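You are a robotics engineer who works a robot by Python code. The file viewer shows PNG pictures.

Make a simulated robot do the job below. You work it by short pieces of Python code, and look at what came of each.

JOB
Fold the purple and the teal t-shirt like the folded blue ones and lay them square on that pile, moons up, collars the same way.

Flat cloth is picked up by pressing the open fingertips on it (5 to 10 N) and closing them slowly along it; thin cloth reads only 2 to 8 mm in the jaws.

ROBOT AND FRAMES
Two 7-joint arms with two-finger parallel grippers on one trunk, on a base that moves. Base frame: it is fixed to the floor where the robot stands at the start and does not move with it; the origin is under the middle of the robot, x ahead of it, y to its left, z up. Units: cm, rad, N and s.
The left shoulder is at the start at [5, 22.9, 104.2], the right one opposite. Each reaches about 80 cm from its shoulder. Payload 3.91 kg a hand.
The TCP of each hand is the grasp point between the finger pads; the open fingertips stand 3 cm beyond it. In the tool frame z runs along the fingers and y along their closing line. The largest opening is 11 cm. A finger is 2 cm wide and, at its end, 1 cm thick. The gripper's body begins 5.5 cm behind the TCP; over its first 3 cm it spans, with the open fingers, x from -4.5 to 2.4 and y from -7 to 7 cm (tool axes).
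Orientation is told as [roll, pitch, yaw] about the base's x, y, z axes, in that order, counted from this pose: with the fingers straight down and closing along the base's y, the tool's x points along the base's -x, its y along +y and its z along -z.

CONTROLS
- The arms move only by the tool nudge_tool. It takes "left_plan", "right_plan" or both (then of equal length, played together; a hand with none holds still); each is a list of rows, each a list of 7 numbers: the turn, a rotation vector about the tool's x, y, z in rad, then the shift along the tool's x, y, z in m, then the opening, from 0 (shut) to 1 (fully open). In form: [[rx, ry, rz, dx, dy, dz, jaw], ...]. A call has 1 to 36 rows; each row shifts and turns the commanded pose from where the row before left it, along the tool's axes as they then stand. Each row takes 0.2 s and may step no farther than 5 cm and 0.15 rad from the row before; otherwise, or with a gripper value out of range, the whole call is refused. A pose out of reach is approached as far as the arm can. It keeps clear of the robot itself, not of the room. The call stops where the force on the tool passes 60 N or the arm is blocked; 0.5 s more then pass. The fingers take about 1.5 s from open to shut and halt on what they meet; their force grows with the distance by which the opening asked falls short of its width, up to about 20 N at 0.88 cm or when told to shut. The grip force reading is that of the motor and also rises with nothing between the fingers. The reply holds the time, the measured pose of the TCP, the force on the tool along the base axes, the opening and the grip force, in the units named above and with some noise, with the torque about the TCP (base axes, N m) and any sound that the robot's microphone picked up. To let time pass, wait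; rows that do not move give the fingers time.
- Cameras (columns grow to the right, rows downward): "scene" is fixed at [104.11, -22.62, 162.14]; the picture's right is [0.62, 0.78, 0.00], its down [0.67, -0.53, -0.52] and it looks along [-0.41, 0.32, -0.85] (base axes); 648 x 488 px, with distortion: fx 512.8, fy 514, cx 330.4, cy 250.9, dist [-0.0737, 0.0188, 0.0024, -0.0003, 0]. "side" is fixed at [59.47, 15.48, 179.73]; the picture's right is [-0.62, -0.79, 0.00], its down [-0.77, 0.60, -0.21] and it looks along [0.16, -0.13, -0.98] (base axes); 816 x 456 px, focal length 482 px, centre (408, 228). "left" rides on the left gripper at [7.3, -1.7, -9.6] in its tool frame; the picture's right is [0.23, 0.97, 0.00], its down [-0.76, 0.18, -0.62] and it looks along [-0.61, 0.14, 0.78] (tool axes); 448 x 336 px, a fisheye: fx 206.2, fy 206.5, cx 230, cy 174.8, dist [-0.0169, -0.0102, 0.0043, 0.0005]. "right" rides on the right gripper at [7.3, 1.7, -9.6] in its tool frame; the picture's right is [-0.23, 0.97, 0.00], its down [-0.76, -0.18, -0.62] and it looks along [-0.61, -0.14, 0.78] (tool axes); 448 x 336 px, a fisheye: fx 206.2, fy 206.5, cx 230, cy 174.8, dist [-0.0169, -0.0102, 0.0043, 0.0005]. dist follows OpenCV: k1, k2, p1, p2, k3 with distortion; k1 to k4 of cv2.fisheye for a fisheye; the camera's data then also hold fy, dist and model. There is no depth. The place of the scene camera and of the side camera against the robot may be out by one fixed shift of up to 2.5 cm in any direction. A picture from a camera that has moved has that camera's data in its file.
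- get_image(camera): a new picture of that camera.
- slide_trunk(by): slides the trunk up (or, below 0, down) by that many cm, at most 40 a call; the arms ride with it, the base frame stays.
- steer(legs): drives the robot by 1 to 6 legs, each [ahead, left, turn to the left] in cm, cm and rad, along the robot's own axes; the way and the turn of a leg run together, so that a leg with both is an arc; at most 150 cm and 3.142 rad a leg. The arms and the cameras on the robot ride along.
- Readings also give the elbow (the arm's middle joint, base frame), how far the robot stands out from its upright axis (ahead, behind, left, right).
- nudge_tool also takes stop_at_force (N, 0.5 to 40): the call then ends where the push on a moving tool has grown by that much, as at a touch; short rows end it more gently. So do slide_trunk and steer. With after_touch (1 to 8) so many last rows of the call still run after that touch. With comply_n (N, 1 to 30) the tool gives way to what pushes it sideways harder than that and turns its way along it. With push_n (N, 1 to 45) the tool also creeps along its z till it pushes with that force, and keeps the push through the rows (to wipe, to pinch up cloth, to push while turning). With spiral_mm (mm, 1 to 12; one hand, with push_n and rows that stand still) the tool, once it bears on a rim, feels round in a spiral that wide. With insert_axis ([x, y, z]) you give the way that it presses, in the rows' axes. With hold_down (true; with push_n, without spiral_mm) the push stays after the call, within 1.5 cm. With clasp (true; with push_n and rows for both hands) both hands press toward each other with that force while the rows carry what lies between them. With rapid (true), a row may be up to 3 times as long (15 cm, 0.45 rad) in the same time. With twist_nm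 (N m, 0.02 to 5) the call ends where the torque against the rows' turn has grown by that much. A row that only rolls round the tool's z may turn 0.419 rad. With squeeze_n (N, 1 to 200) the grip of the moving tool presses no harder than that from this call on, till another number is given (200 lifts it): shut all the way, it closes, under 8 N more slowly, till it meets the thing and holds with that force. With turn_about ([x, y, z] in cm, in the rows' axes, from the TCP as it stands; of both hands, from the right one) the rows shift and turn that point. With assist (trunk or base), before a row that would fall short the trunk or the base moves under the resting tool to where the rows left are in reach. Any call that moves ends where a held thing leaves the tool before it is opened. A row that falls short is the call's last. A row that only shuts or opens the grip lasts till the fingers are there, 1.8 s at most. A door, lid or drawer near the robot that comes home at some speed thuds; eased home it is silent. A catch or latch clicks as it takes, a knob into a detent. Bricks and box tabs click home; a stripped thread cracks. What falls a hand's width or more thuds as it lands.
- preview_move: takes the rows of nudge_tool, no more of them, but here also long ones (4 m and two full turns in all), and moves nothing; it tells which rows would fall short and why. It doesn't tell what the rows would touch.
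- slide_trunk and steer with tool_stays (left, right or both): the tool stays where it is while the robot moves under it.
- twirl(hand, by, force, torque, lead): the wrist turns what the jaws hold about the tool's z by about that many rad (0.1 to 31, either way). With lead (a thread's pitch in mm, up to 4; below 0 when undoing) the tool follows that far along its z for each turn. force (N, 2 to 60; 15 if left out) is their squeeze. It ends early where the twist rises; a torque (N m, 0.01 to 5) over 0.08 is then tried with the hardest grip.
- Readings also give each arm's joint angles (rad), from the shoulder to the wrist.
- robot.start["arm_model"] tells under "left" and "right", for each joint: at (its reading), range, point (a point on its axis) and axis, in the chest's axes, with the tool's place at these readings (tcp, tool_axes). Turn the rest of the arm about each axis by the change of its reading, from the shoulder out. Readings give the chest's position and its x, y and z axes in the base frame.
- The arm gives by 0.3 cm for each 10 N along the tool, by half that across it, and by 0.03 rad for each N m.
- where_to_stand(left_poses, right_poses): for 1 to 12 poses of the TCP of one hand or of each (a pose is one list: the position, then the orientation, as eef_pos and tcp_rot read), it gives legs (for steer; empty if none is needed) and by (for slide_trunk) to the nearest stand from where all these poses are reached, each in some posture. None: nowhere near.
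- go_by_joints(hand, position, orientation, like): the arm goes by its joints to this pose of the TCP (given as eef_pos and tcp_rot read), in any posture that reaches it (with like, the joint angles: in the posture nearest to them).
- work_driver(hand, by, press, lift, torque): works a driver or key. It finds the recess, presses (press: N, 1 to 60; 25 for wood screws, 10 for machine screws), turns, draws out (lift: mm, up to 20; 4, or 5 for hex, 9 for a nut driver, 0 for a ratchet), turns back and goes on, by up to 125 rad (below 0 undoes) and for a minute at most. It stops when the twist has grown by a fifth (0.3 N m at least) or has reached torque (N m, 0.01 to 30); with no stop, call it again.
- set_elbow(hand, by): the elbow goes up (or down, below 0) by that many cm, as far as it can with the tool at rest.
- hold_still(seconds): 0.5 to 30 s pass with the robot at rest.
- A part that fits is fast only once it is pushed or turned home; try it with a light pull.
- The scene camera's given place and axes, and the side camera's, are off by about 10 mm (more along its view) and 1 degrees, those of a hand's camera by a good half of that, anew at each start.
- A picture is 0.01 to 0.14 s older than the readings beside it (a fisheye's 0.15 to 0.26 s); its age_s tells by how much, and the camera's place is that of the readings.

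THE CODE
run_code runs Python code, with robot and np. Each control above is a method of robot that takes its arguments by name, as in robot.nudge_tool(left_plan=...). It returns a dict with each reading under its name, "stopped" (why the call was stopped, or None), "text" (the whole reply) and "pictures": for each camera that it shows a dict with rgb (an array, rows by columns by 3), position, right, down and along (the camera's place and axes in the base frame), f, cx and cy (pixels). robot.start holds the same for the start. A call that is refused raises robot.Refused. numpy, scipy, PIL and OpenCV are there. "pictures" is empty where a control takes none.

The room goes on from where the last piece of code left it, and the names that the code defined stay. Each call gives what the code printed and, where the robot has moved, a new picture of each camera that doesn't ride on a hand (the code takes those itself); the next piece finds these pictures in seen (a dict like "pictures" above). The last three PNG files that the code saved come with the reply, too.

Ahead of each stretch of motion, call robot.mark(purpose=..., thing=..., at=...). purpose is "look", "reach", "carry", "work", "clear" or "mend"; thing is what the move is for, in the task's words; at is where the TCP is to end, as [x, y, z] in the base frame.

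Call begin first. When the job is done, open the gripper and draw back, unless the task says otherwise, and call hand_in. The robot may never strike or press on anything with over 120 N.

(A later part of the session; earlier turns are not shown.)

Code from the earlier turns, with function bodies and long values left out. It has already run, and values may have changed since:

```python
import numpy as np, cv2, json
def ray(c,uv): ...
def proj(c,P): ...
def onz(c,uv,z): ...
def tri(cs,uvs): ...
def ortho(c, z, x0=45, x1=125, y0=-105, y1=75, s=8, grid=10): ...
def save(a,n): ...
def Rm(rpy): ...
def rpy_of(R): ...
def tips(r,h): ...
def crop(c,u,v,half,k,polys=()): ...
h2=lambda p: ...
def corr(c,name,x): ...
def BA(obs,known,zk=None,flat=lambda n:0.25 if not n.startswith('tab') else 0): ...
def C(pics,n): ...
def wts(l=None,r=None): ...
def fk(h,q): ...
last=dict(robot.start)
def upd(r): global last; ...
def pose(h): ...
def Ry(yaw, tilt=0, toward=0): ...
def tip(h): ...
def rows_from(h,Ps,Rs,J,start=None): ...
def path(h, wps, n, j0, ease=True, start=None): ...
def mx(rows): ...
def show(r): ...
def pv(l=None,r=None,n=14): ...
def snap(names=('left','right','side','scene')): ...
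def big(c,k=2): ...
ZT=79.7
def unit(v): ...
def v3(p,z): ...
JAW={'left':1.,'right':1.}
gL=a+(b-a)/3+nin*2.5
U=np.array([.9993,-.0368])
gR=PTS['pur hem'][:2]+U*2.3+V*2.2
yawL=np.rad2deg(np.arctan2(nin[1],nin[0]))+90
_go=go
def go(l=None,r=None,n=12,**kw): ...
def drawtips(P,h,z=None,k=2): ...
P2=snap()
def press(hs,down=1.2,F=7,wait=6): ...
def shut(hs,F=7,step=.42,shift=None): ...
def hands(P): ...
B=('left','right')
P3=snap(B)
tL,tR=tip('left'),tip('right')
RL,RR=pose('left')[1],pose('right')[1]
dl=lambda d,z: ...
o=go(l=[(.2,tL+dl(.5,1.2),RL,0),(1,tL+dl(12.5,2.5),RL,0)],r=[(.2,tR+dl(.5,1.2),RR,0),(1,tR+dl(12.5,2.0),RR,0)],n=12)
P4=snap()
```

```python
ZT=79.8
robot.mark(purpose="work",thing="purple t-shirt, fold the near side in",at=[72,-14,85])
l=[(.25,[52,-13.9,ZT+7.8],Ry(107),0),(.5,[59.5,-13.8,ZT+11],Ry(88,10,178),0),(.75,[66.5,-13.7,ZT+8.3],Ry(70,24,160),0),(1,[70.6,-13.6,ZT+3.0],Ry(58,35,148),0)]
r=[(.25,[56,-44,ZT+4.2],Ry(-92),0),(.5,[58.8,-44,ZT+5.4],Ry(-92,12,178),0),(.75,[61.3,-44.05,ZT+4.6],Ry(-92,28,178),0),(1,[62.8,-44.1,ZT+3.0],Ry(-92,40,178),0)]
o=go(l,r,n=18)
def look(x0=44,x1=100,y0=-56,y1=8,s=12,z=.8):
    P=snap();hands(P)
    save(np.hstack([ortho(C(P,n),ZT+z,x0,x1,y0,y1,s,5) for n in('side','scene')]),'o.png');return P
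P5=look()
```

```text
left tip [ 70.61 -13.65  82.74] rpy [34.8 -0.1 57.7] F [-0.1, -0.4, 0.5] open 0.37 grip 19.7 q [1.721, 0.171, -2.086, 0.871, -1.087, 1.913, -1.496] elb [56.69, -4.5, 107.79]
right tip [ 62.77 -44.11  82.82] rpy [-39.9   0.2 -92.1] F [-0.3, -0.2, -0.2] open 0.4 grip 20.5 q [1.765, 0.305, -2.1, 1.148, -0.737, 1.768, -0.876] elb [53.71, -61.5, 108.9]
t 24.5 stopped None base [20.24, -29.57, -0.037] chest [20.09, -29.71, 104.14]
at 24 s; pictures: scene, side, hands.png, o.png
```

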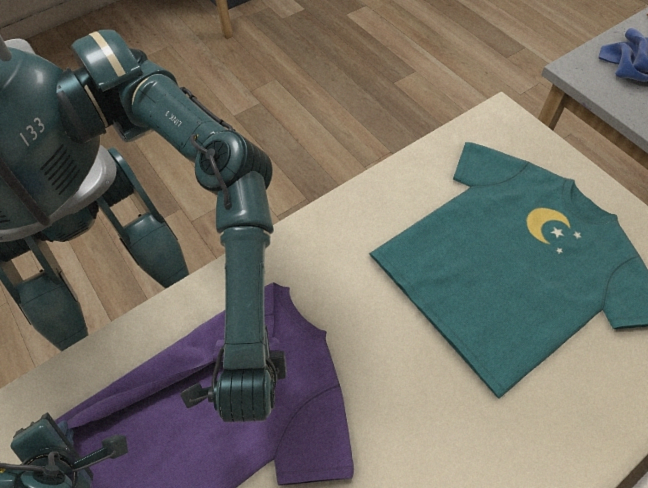

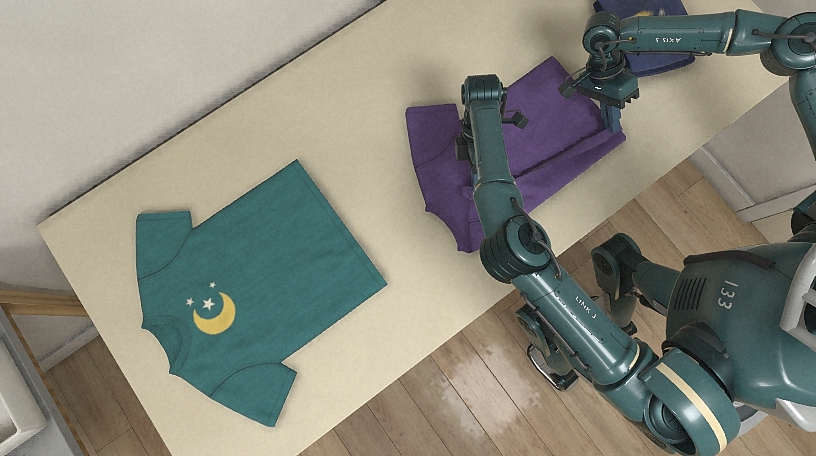

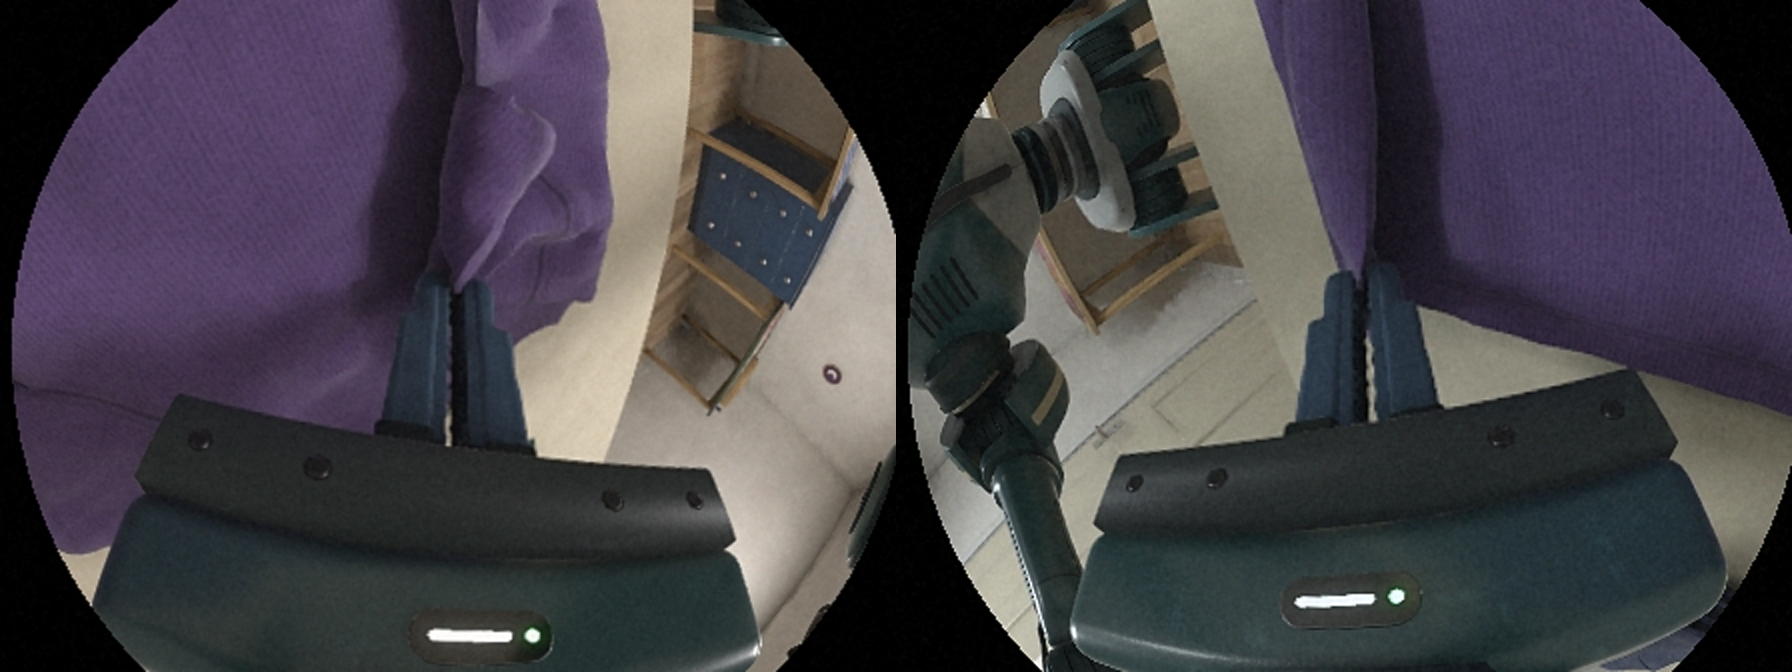

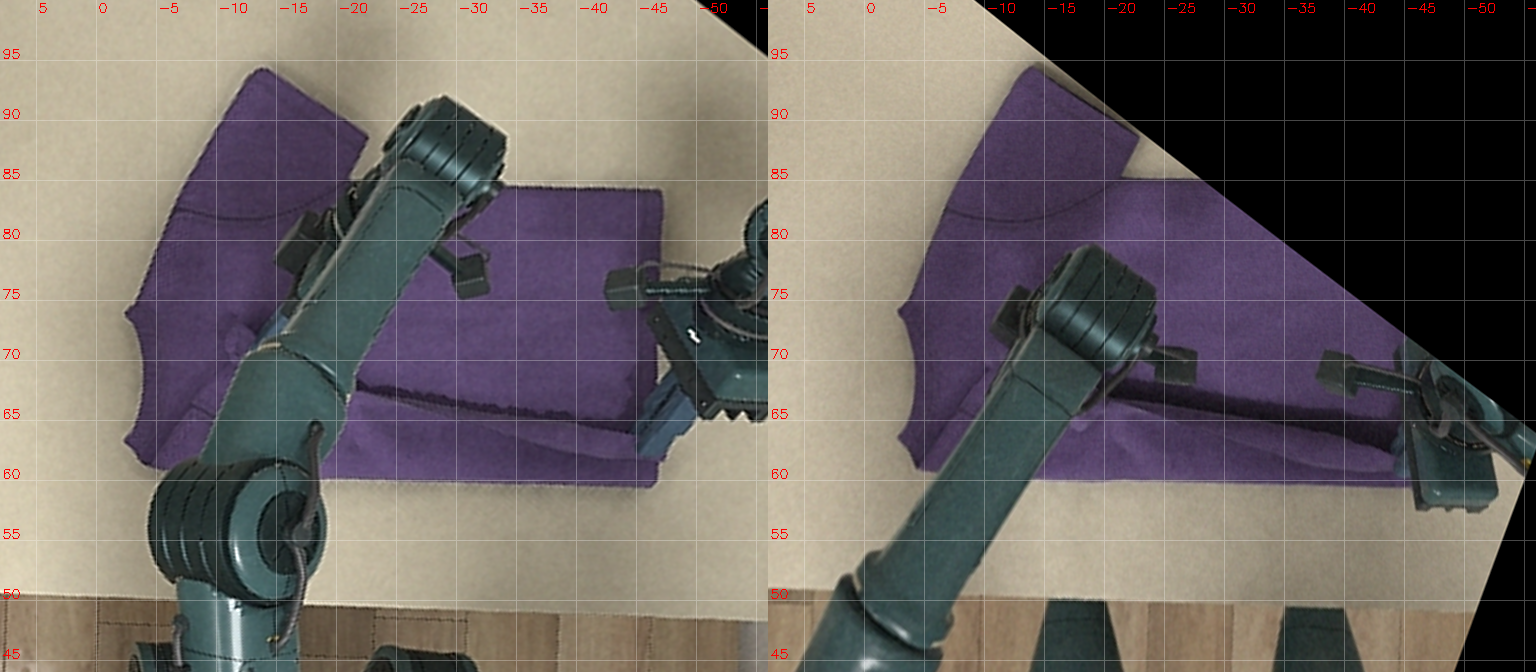

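```python
tL,tR=tip('left'),tip('right');RL,RR=pose('left')[1],pose('right')[1]
robot.mark(purpose="clear",thing="purple t-shirt, near flap",at=[76,-16,92])
l=[(.3,tL+[.2,-.1,0],RL,.25),(.65,tL+[3.6,-2,1.0],RL,.3),(1,[75.5,-16,ZT+9],Ry(57,12,148),.3)]
r=[(.3,tR+[.3,0,0],RR,.25),(.65,tR+[4.2,0,1.0],RR,.28),(1,[69.5,-44.5,ZT+9],Ry(-92,14,178),.28)]
o=go(l,r,n=13,ease=False)
P6=look()
```

```text
left tip [ 75.6  -16.01  88.89] rpy [12.2  0.4 57.1] F [0.2, -0.1, 0.1] open 3.16 grip 0.1 q [1.958, 0.25, -2.155, 1.019, -0.97, 1.604, -1.506] elb [54.71, -2.0, 114.61]
right tip [ 69.5  -44.47  88.77] rpy [-13.9  -0.1 -92. ] F [0.0, -0.1, -0.1] open 3.07 grip 0.1 q [1.977, 0.361, -2.068, 1.269, -0.934, 1.557, -0.824] elb [51.49, -63.1, 115.0]
t 32.7 stopped None base [20.25, -29.57, -0.039] chest [20.1, -29.71, 104.17]
at 33 s; pictures: scene, side, hands.png, o.png
```

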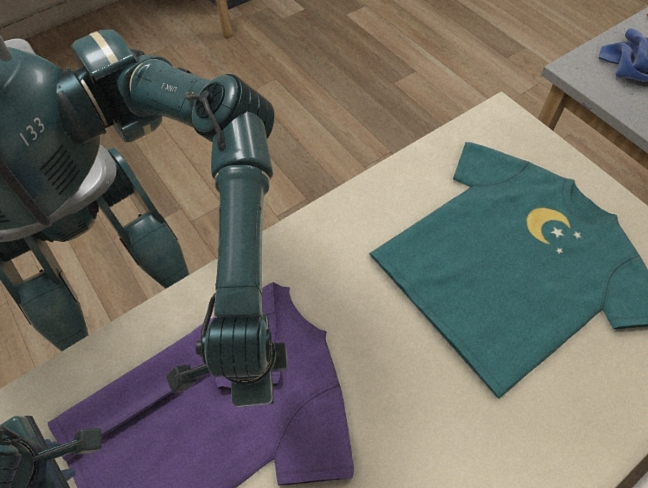

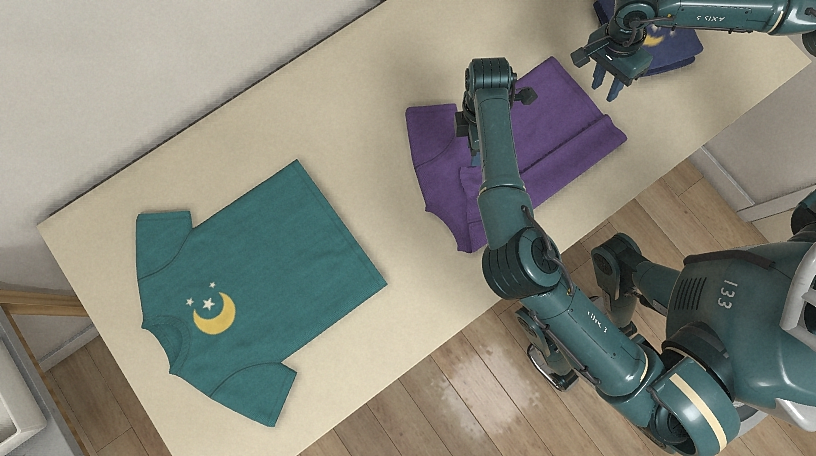

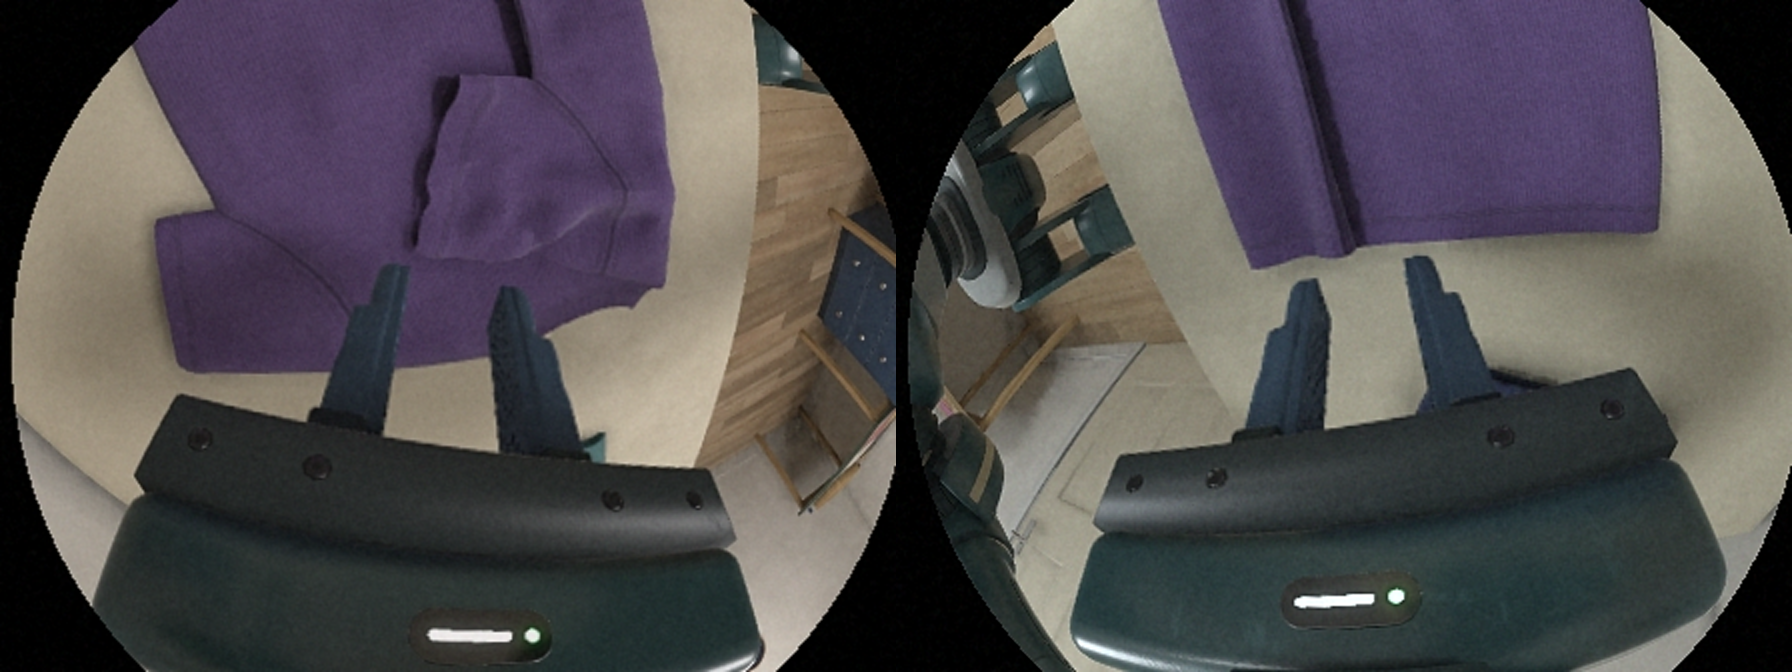

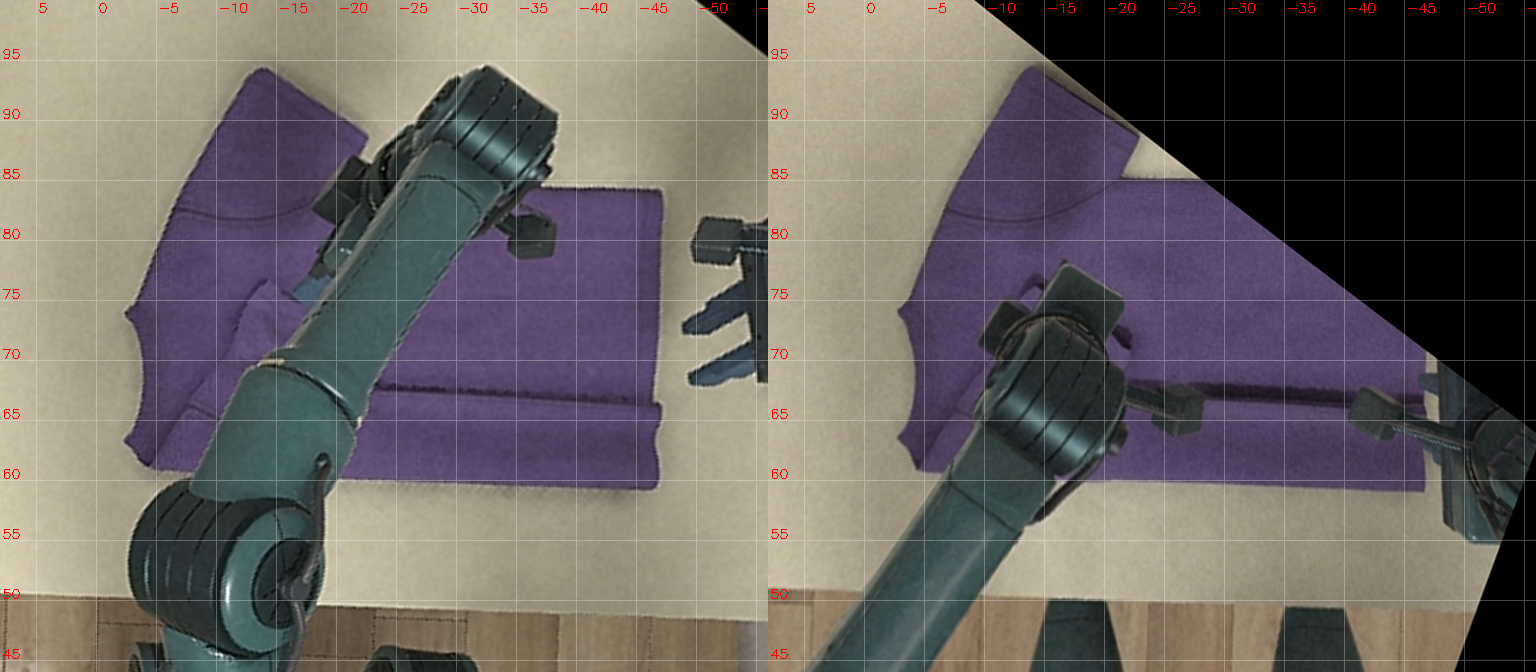

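```python
a,b=np.array([94.6,-13.8]),np.array([88.8,-22.6])
c=unit(b-a);nin=np.array([c[1],-c[0]])
gL=a+(b-a)*.36+nin*2.4
U=np.array([.9997,-.025]);V=np.array([.025,.9997])
gR=np.array([84.35,-47.3])-U*2.2+V*2.2
yawL=np.rad2deg(np.arctan2(nin[1],nin[0]))-90
print(gL,gR,yawL)
robot.mark(purpose="reach",thing="purple t-shirt, far sleeve and hem corner",at=[float(gL[0]),float(gL[1]),83])
o=upd(robot.steer(legs=[[9,0,0]]));show(o)
o=go(l=[(.6,v3(gL+[-1.2,0],ZT+5.8),Ry(yawL,3,148),.32),(1,v3(gL,ZT+2.4),Ry(yawL),3.4/11)],r=[(.6,v3(gR+[-.8,0],ZT+5.8),Ry(-91.6,3,178),.28),(1,v3(gR,ZT+2.2),Ry(-91.5),3.0/11)],n=7)
P7=snap()
save(np.hstack([drawtips(P7,'left',ZT+.3),drawtips(P7,'right',ZT+.3)]),'hands.png')
```

```text
[ 90.50810031 -15.64724793] [ 82.20566 -45.04566] 56.61148642388852
left tip [ 84.58 -16.34  88.81] rpy [12.4  0.4 57.1] F [-0.1, 0.0, 0.0] open 3.16 grip 0.0 q [1.957, 0.248, -2.155, 1.018, -0.97, 1.606, -1.508] elb [63.8, -2.42, 114.59]
right tip [ 78.48 -44.77  88.78] rpy [-14.   -0.1 -92. ] F [0.0, -0.1, 0.1] open 3.07 grip 0.0 q [1.977, 0.36, -2.066, 1.269, -0.932, 1.557, -0.822] elb [60.5, -63.4, 114.98]
t 34.1 stopped None base [28.85, -29.96, -0.029] chest [29.15, -30.04, 104.17]
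left tip [ 90.55 -15.71  82.16] rpy [-0.2  0.1 56.6] F [0.1, -0.3, -0.1] open 3.44 grip 0.0 q [1.815, 0.283, -2.138, 0.944, -1.073, 1.325, -1.588] elb [64.8, -1.31, 110.41]
right tip [ 82.23 -45.04  82.06] rpy [ -0.2   0.1 -91.5] F [-0.1, 0.1, 0.2] open 3.07 grip 0.0 q [1.909, 0.391, -2.121, 1.379, -1.161, 1.246, -0.749] elb [61.0, -64.32, 112.88]
t 35.9 stopped None base [28.9, -29.96, -0.029] chest [29.15, -30.05, 104.17]
at 36 s; pictures: scene, side, hands.png
```

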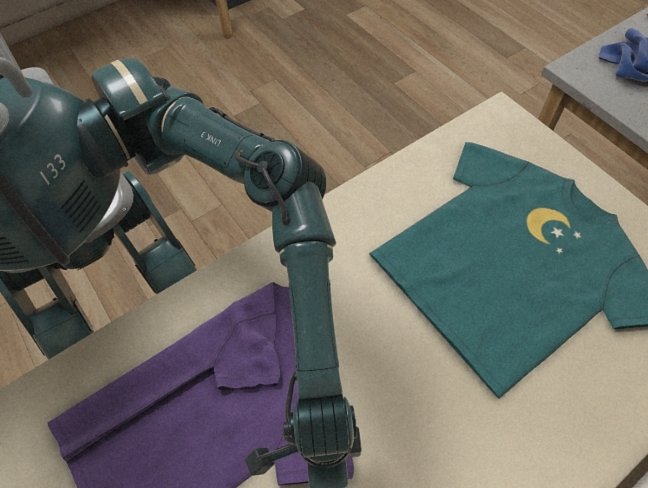

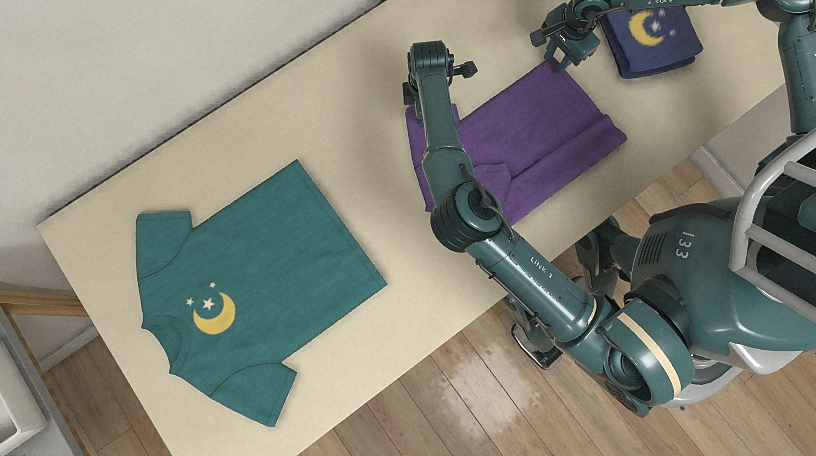

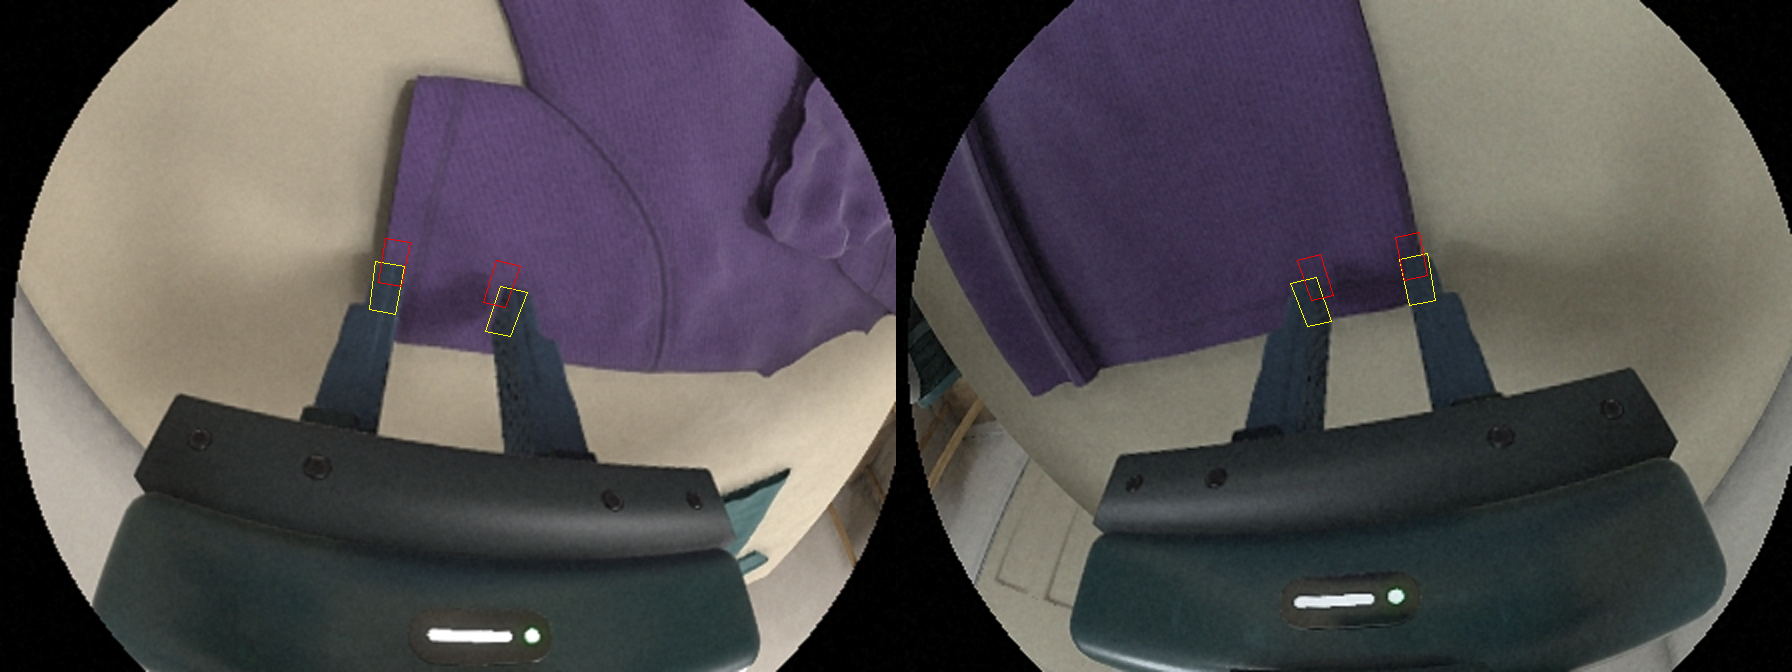

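```python
o=press(B,down=1.3)
if all(abs(last[h+'_wrist_force'][2])>3.5 for h in B):
    o=shut(B,step=.5)
P8=look()
```

```text
left tip [ 90.56 -15.68  80.26] rpy [-0.4  0.  56.6] F [-0.2, 0.3, 5.5] open 3.47 grip 0.8 q [1.78, 0.281, -2.142, 0.939, -1.091, 1.293, -1.587] elb [65.0, -1.41, 109.4]
right tip [ 82.22 -45.05  80.03] rpy [  0.3  -0.2 -91.4] F [0.1, -0.9, 6.9] open 3.07 grip 0.0 q [1.874, 0.384, -2.135, 1.381, -1.192, 1.208, -0.737] elb [61.32, -64.23, 111.9]
t 38.0 stopped None base [28.9, -29.96, -0.029] chest [29.06, -30.03, 104.16]
left tip [ 90.55 -15.72  80.26] rpy [-0.5 -0.2 56.6] F [0.5, -0.5, 7.9] open 0.74 grip 3.0 q [1.78, 0.283, -2.14, 0.944, -1.096, 1.29, -1.581] elb [65.0, -1.41, 109.4]
right tip [ 82.21 -44.97  80.04] rpy [  0.1  -0.1 -91.2] F [-1.9, 0.1, 7.6] open 0.43 grip 20.3 q [1.869, 0.384, -2.128, 1.375, -1.192, 1.213, -0.742] elb [61.4, -64.08, 111.82]
t 45.6 stopped None base [28.9, -29.96, -0.03] chest [29.03, -30.03, 104.17]
at 46 s; pictures: scene, side, hands.png, o.png
```

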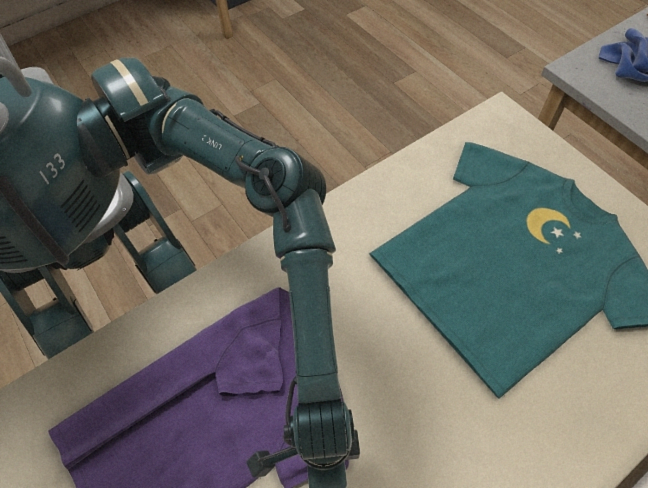

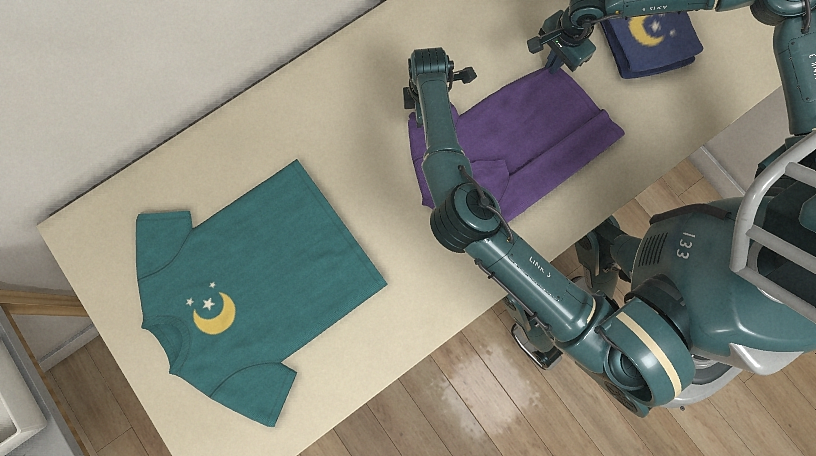

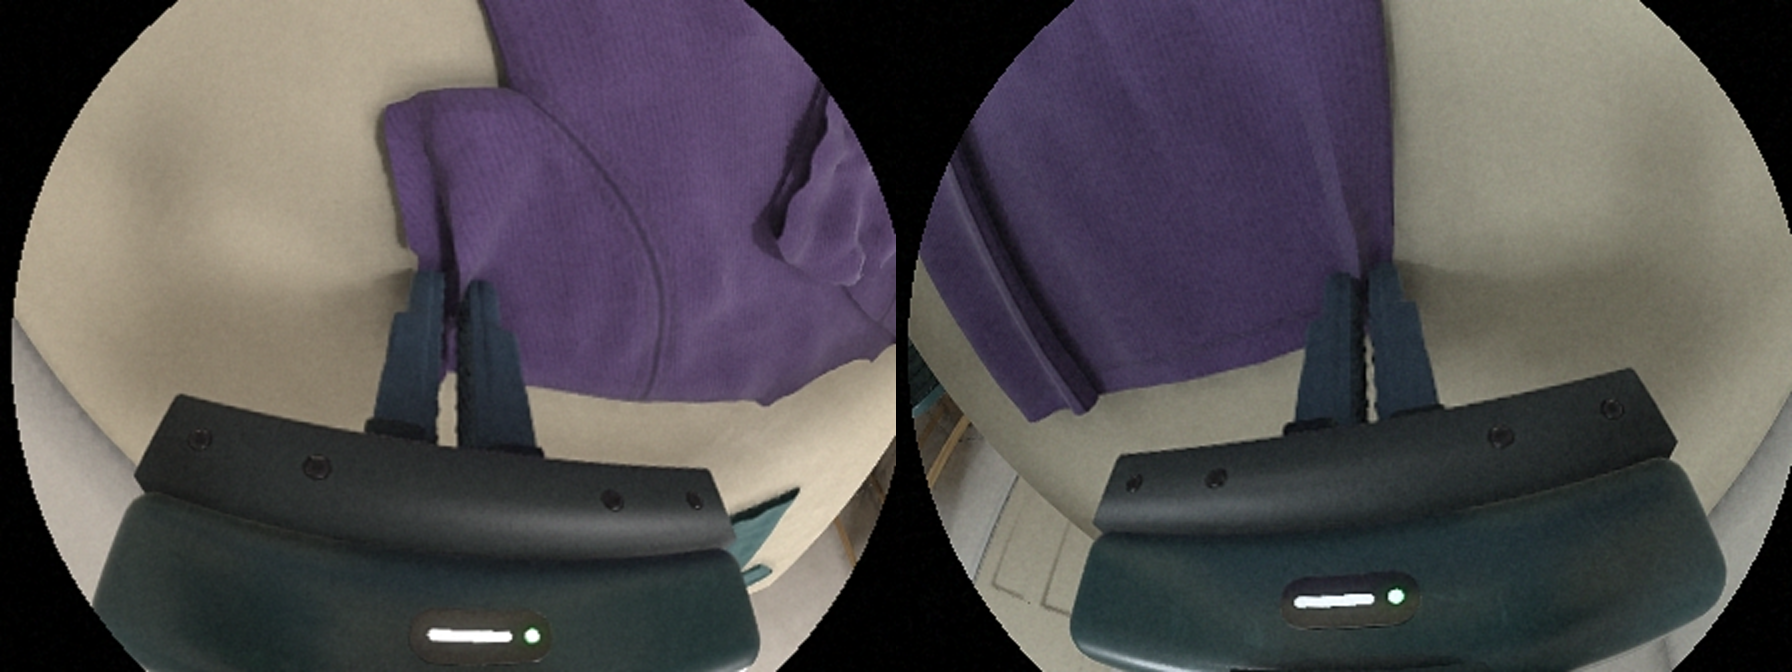

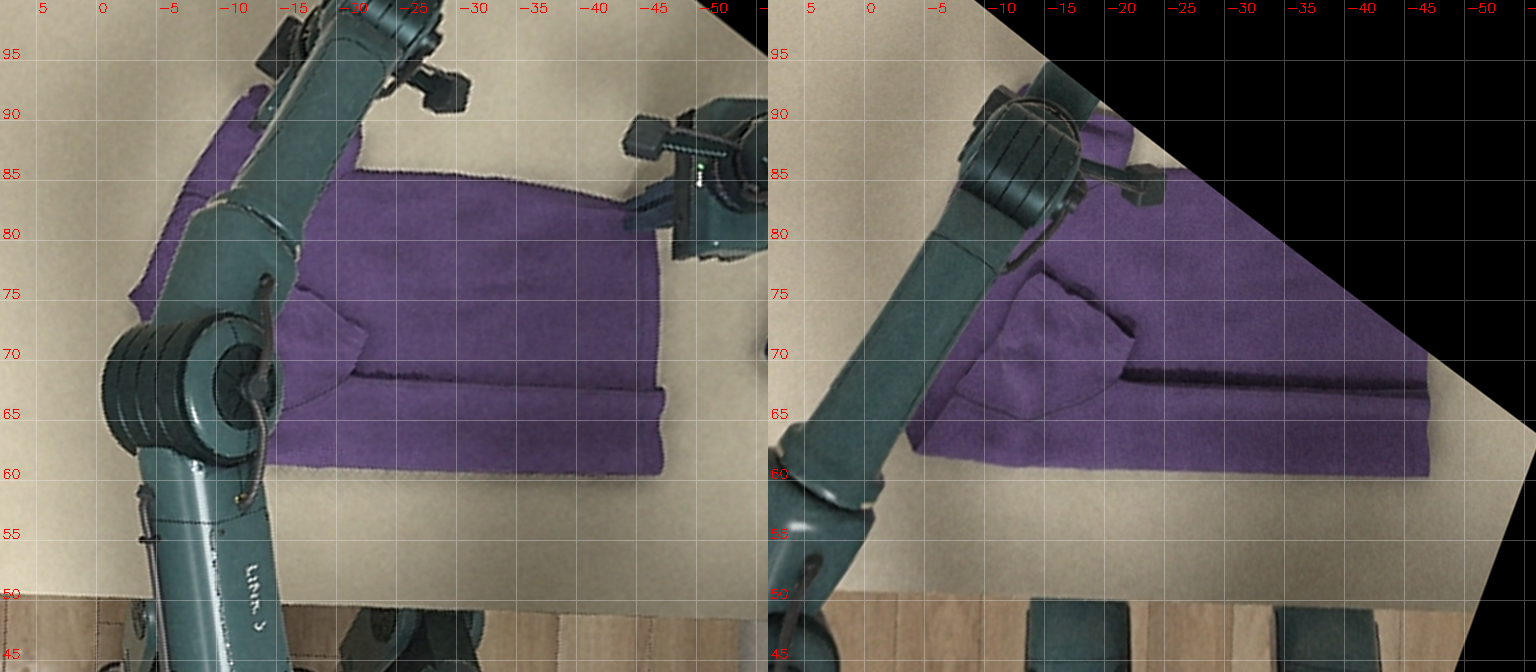

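```python
robot.mark(purpose="work",thing="purple t-shirt, fold the far side in",at=[67,-16,85.5])
l=[(.25,[87.3,-15.6,ZT+7.2],Ry(70),0),(.5,[79.7,-15.5,ZT+10.7],Ry(88,10,-2),0),(.75,[72.6,-15.4,ZT+8.3],Ry(106,24,16),0),(1,[68.6,-15.3,ZT+3.4],Ry(118,35,28),0)]
r=[(.25,[81.4,-45,ZT+3.2],Ry(-91.5),0),(.5,[78.9,-44.95,ZT+4.9],Ry(-91.5,12,-1.5),0),(.75,[76.6,-44.9,ZT+4.4],Ry(-91.5,28,-1.5),0),(1,[75.1,-44.85,ZT+3.0],Ry(-91.5,40,-1.5),0)]
o=go(l,r,n=18)
P9=look()
```

```text
left tip [ 68.57 -15.24  82.9 ] rpy [-3.450e+01 -1.000e-01  1.178e+02] F [0.1, -0.4, 0.1] open 0.37 grip 20.3 q [2.154, 0.415, -2.25, 2.37, -1.913, 1.354, 0.883] elb [60.28, 2.81, 118.99]
right tip [ 75.13 -44.82  82.48] rpy [ 39.9   0.1 -91.7] F [0.1, 0.3, -0.1] open 0.4 grip 20.0 q [2.002, 0.609, -2.215, 2.269, -2.307, 1.157, 0.321] elb [57.21, -70.4, 114.11]
t 49.7 stopped None base [28.9, -29.97, -0.029] chest [29.14, -30.05, 104.11]
at 50 s; pictures: scene, side, hands.png, o.png
```

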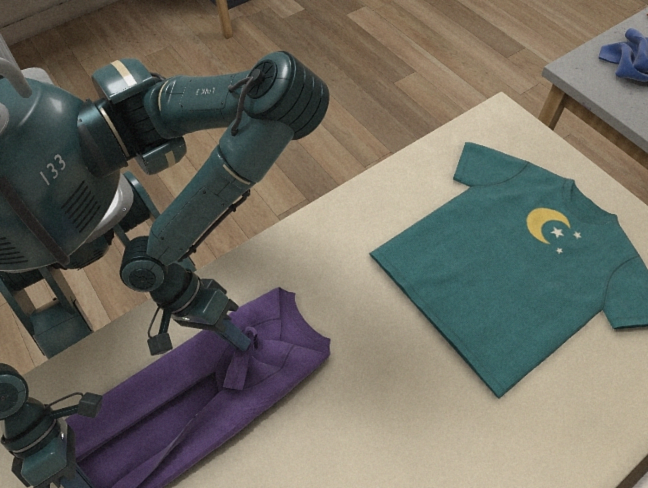

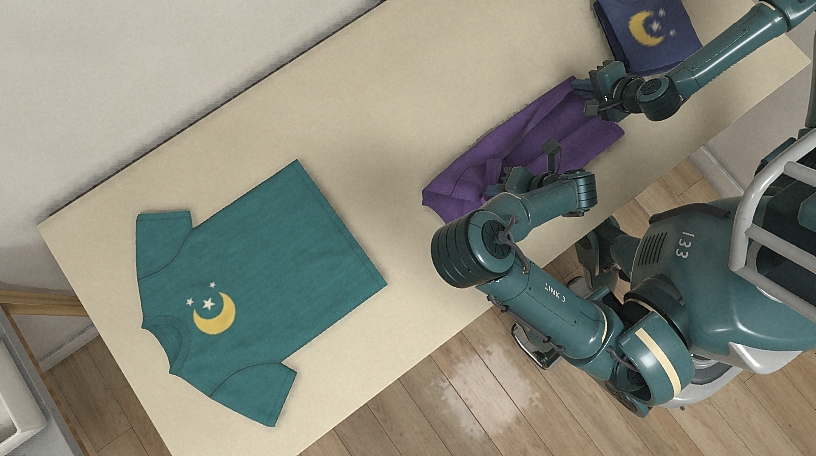

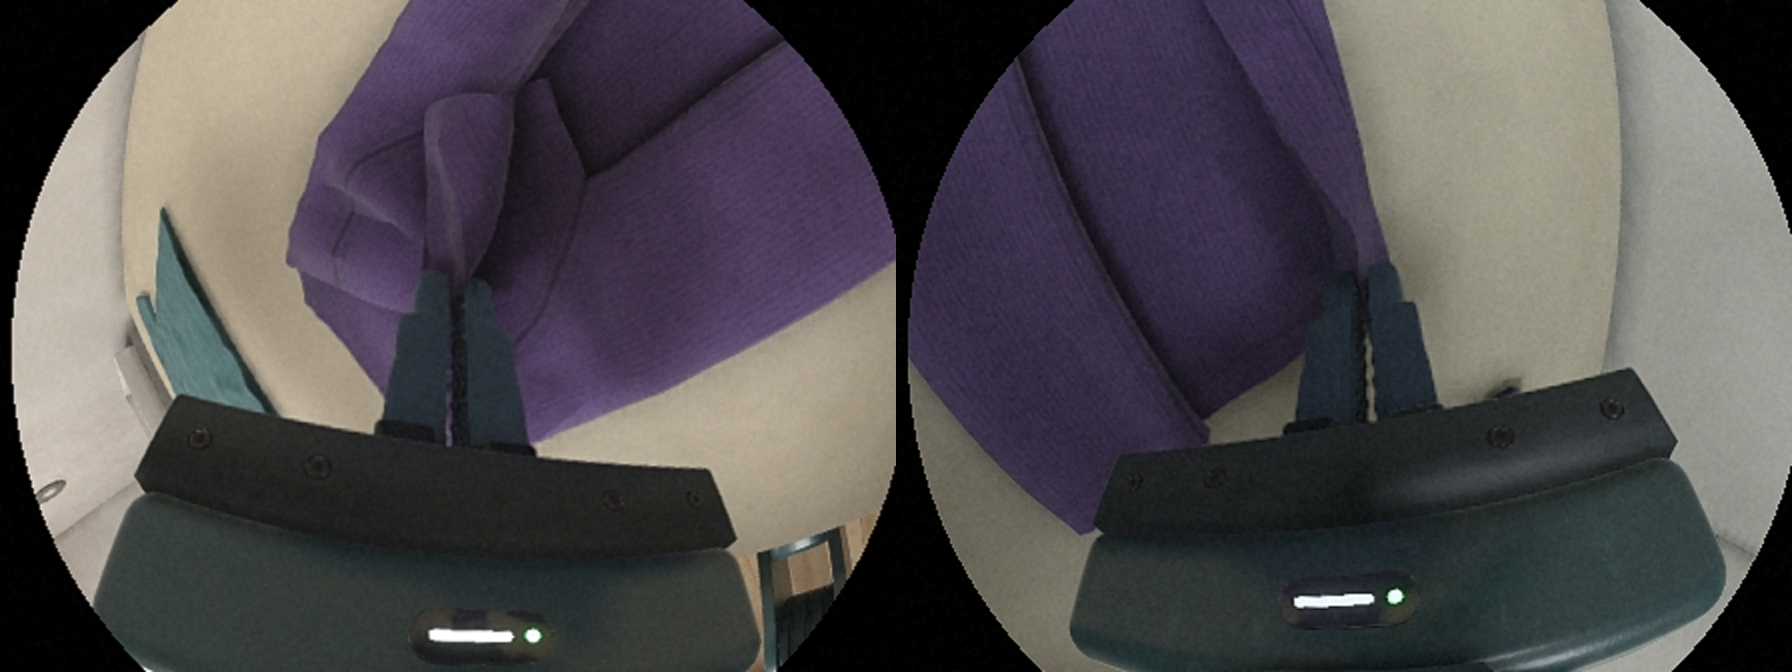

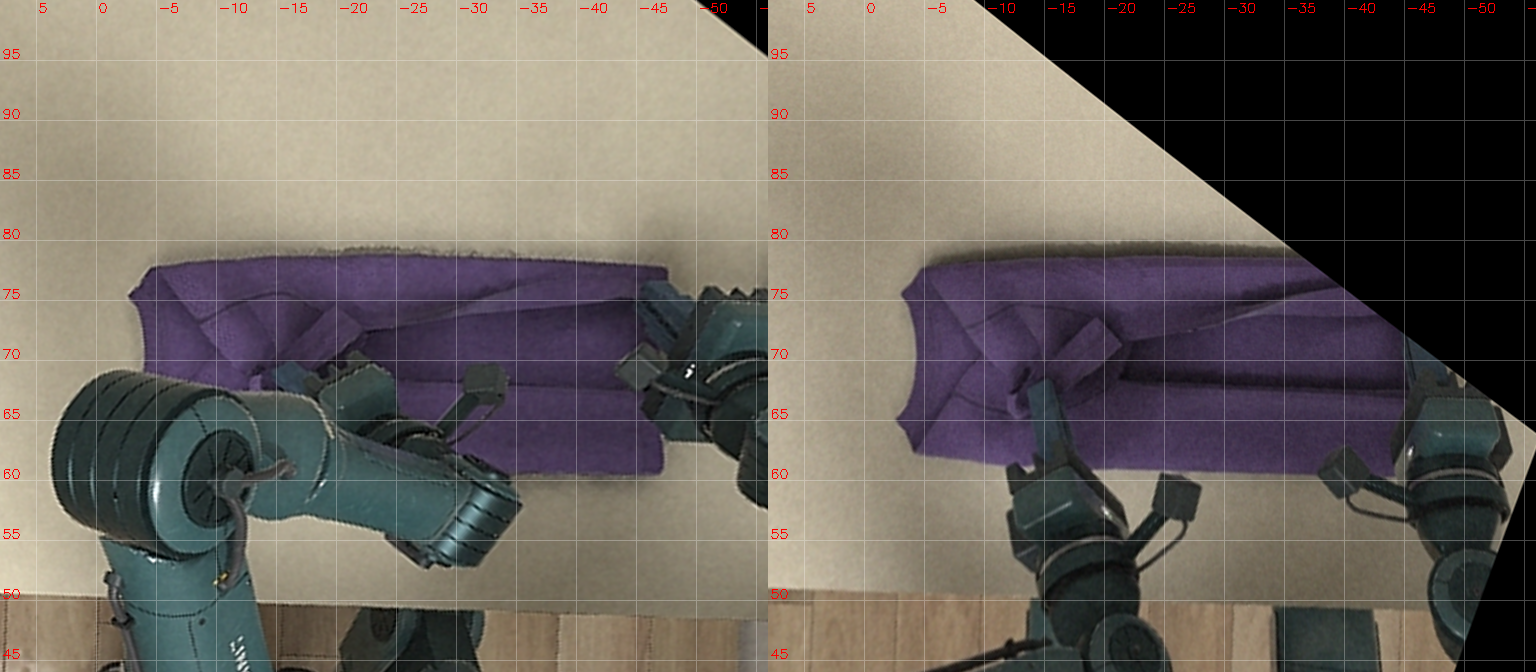

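```python
tL,tR=tip('left'),tip('right');RL,RR=pose('left')[1],pose('right')[1]
robot.mark(purpose="clear",thing="purple t-shirt, far flap",at=[64,-18,92])
l=[(.3,tL+[-.2,-.1,0],Ry(118,33,28),.25),(.65,tL+[-3.6,-2,1.0],Ry(118,24,28),.3),(1,[63.5,-18,ZT+9],Ry(112,6,28),.3)]
r=[(.3,tR+[-.3,0,0],RR,.25),(.65,tR+[-4.2,0,1.0],Ry(-91.5,33,-1.5),.28),(1,[68.5,-45,ZT+9],Ry(-85,8,-1.5),.28)]
o=go(l,r,n=13,ease=False)
P10=look()
```

```text
left tip [ 63.49 -18.09  88.83] rpy [ -6.3  -0.9 112.1] F [0.2, -0.1, -0.4] open 3.16 grip 0.0 q [2.215, 0.649, -1.995, 2.257, -1.274, 1.312, 0.314] elb [56.7, 9.2, 118.99]
right tip [ 68.46 -45.03  88.78] rpy [  7.9  -1.  -84.9] F [0.1, 0.0, -0.1] open 3.1 grip 0.0 q [2.18, 0.672, -2.035, 2.105, -1.326, 1.258, -0.389] elb [54.0, -71.7, 117.9]
t 52.8 stopped None base [28.9, -29.96, -0.029] chest [29.15, -30.05, 104.15]
at 53 s; pictures: scene, side, hands.png, o.png
```

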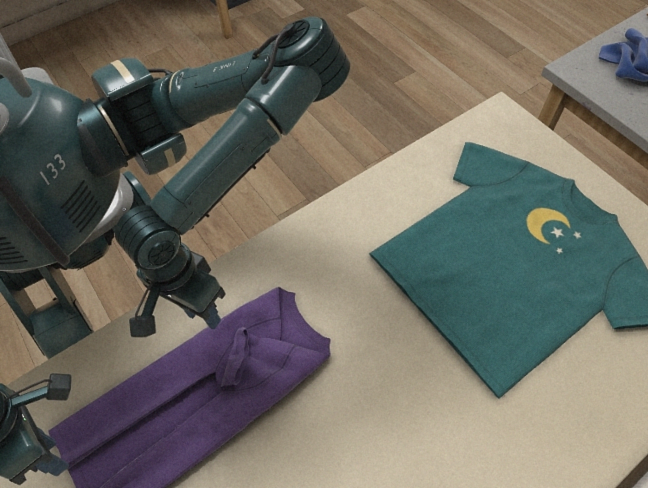

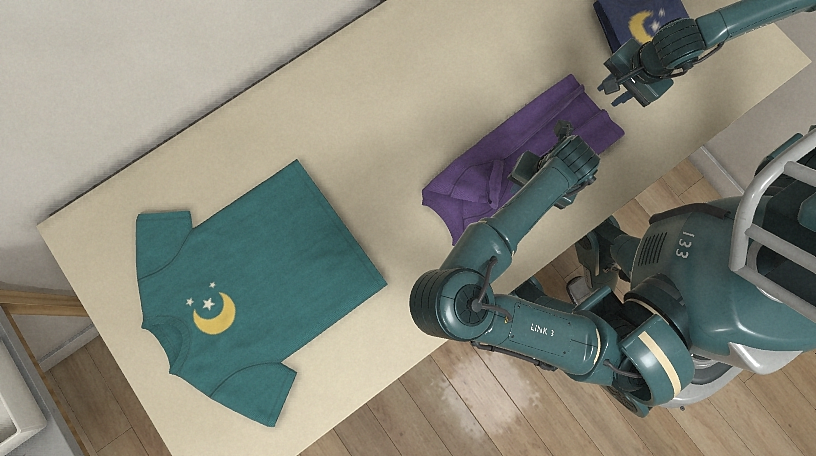

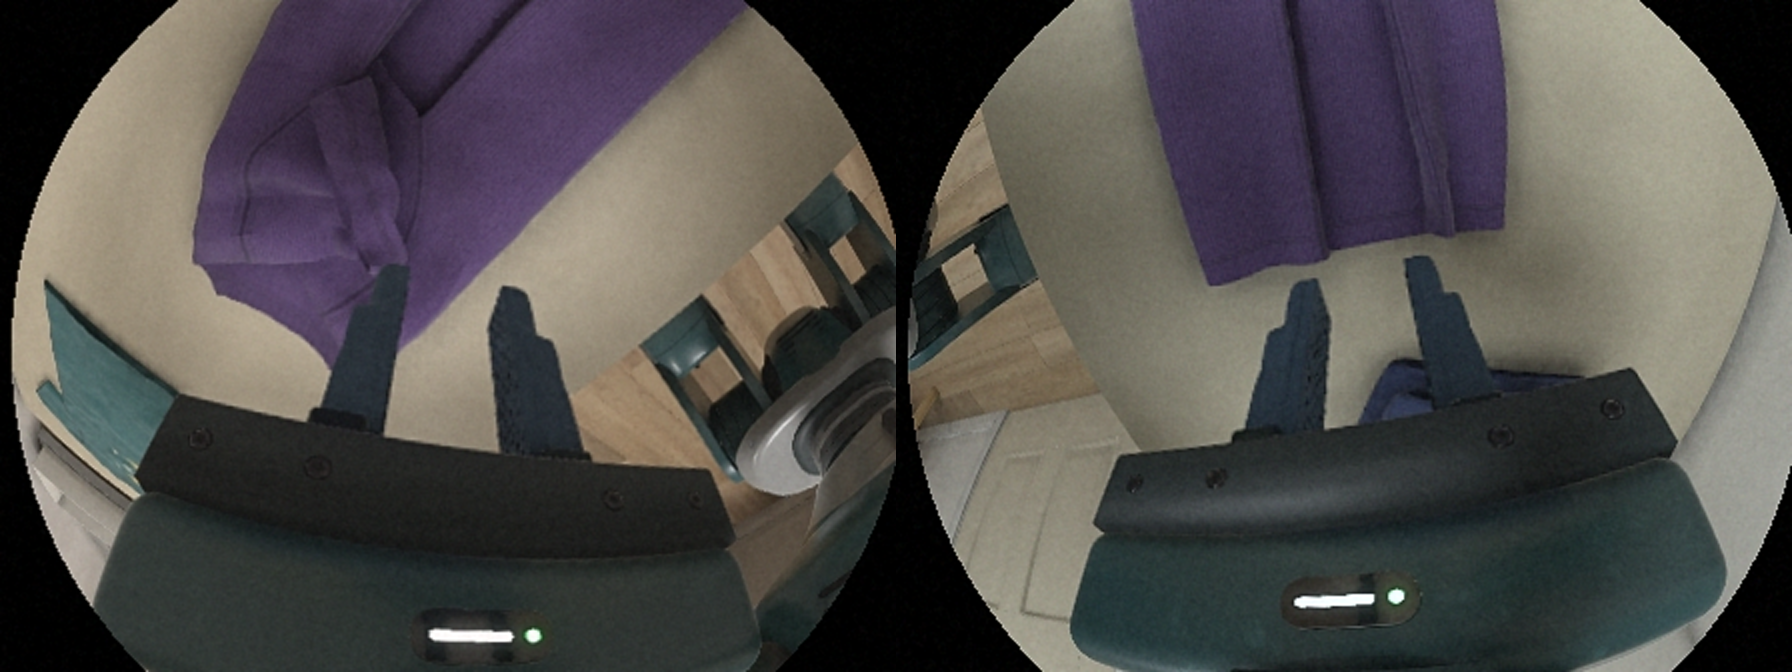

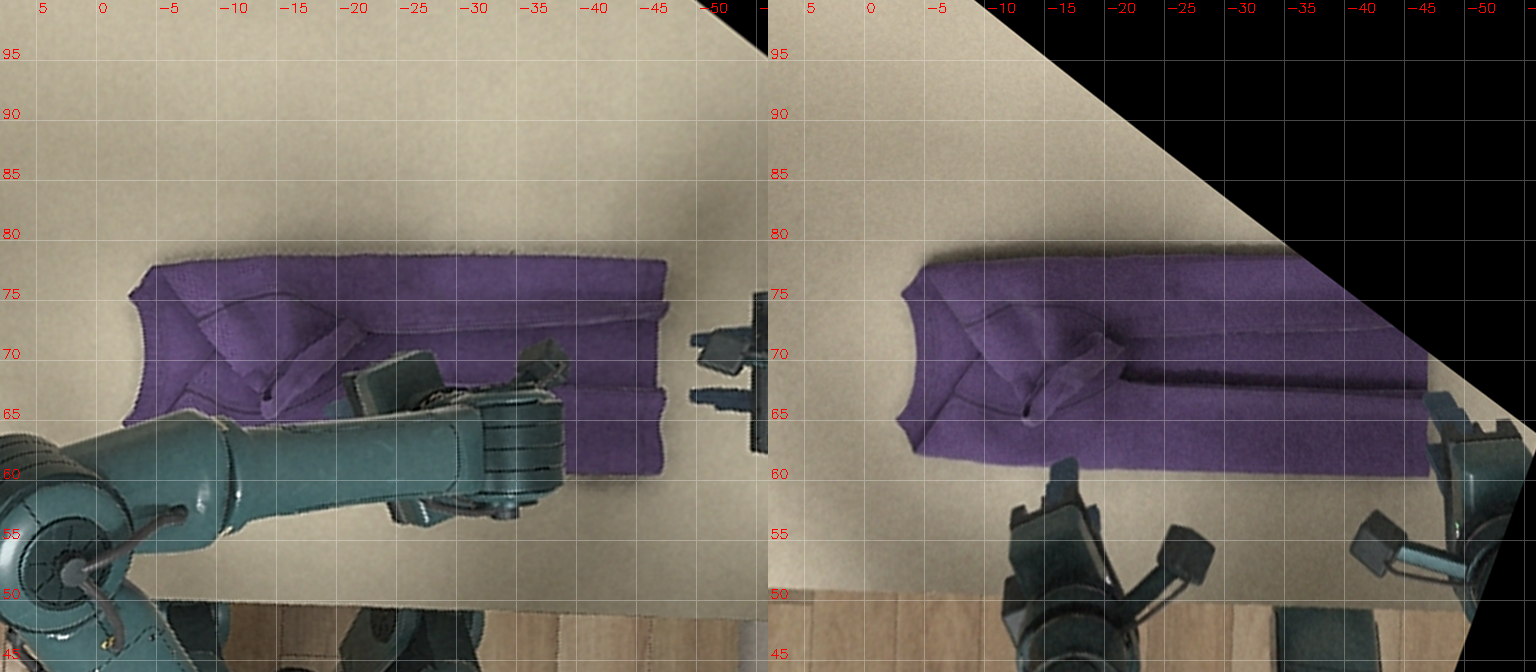

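```python
def zoom(c,u0,v0,u1,v1,k,gain=1.5): return np.clip(cv2.resize(c['rgb'][v0:v1,u0:u1],None,fx=k,fy=k,interpolation=cv2.INTER_CUBIC).astype(float)*gain,0,255).astype(np.uint8)
def avg(n,k=5):
    cs=[robot.get_image(camera=n)['pictures'][n] for _ in range(k)];c=dict(cs[0]);c['rgb']=np.mean([q['rgb'] for q in cs],0).round().astype(np.uint8);return c
A={n:avg(n) for n in('left','right','side','scene')}
save(np.hstack([zoom(A['left'],85,0,245,190,5,1.7),zoom(A['scene'],185,270,345,460,5,1.7)]),'z.png')
save(np.vstack([np.hstack([np.clip(ortho(C(A,n),ZT+z,56,84,-30,2,16,5)*1.5,0,255).astype(np.uint8) for n in('side','scene','left')]) for z in(1.5,3)]),'o.png')
```

```text
at 53 s; pictures: z.png, o.png
```

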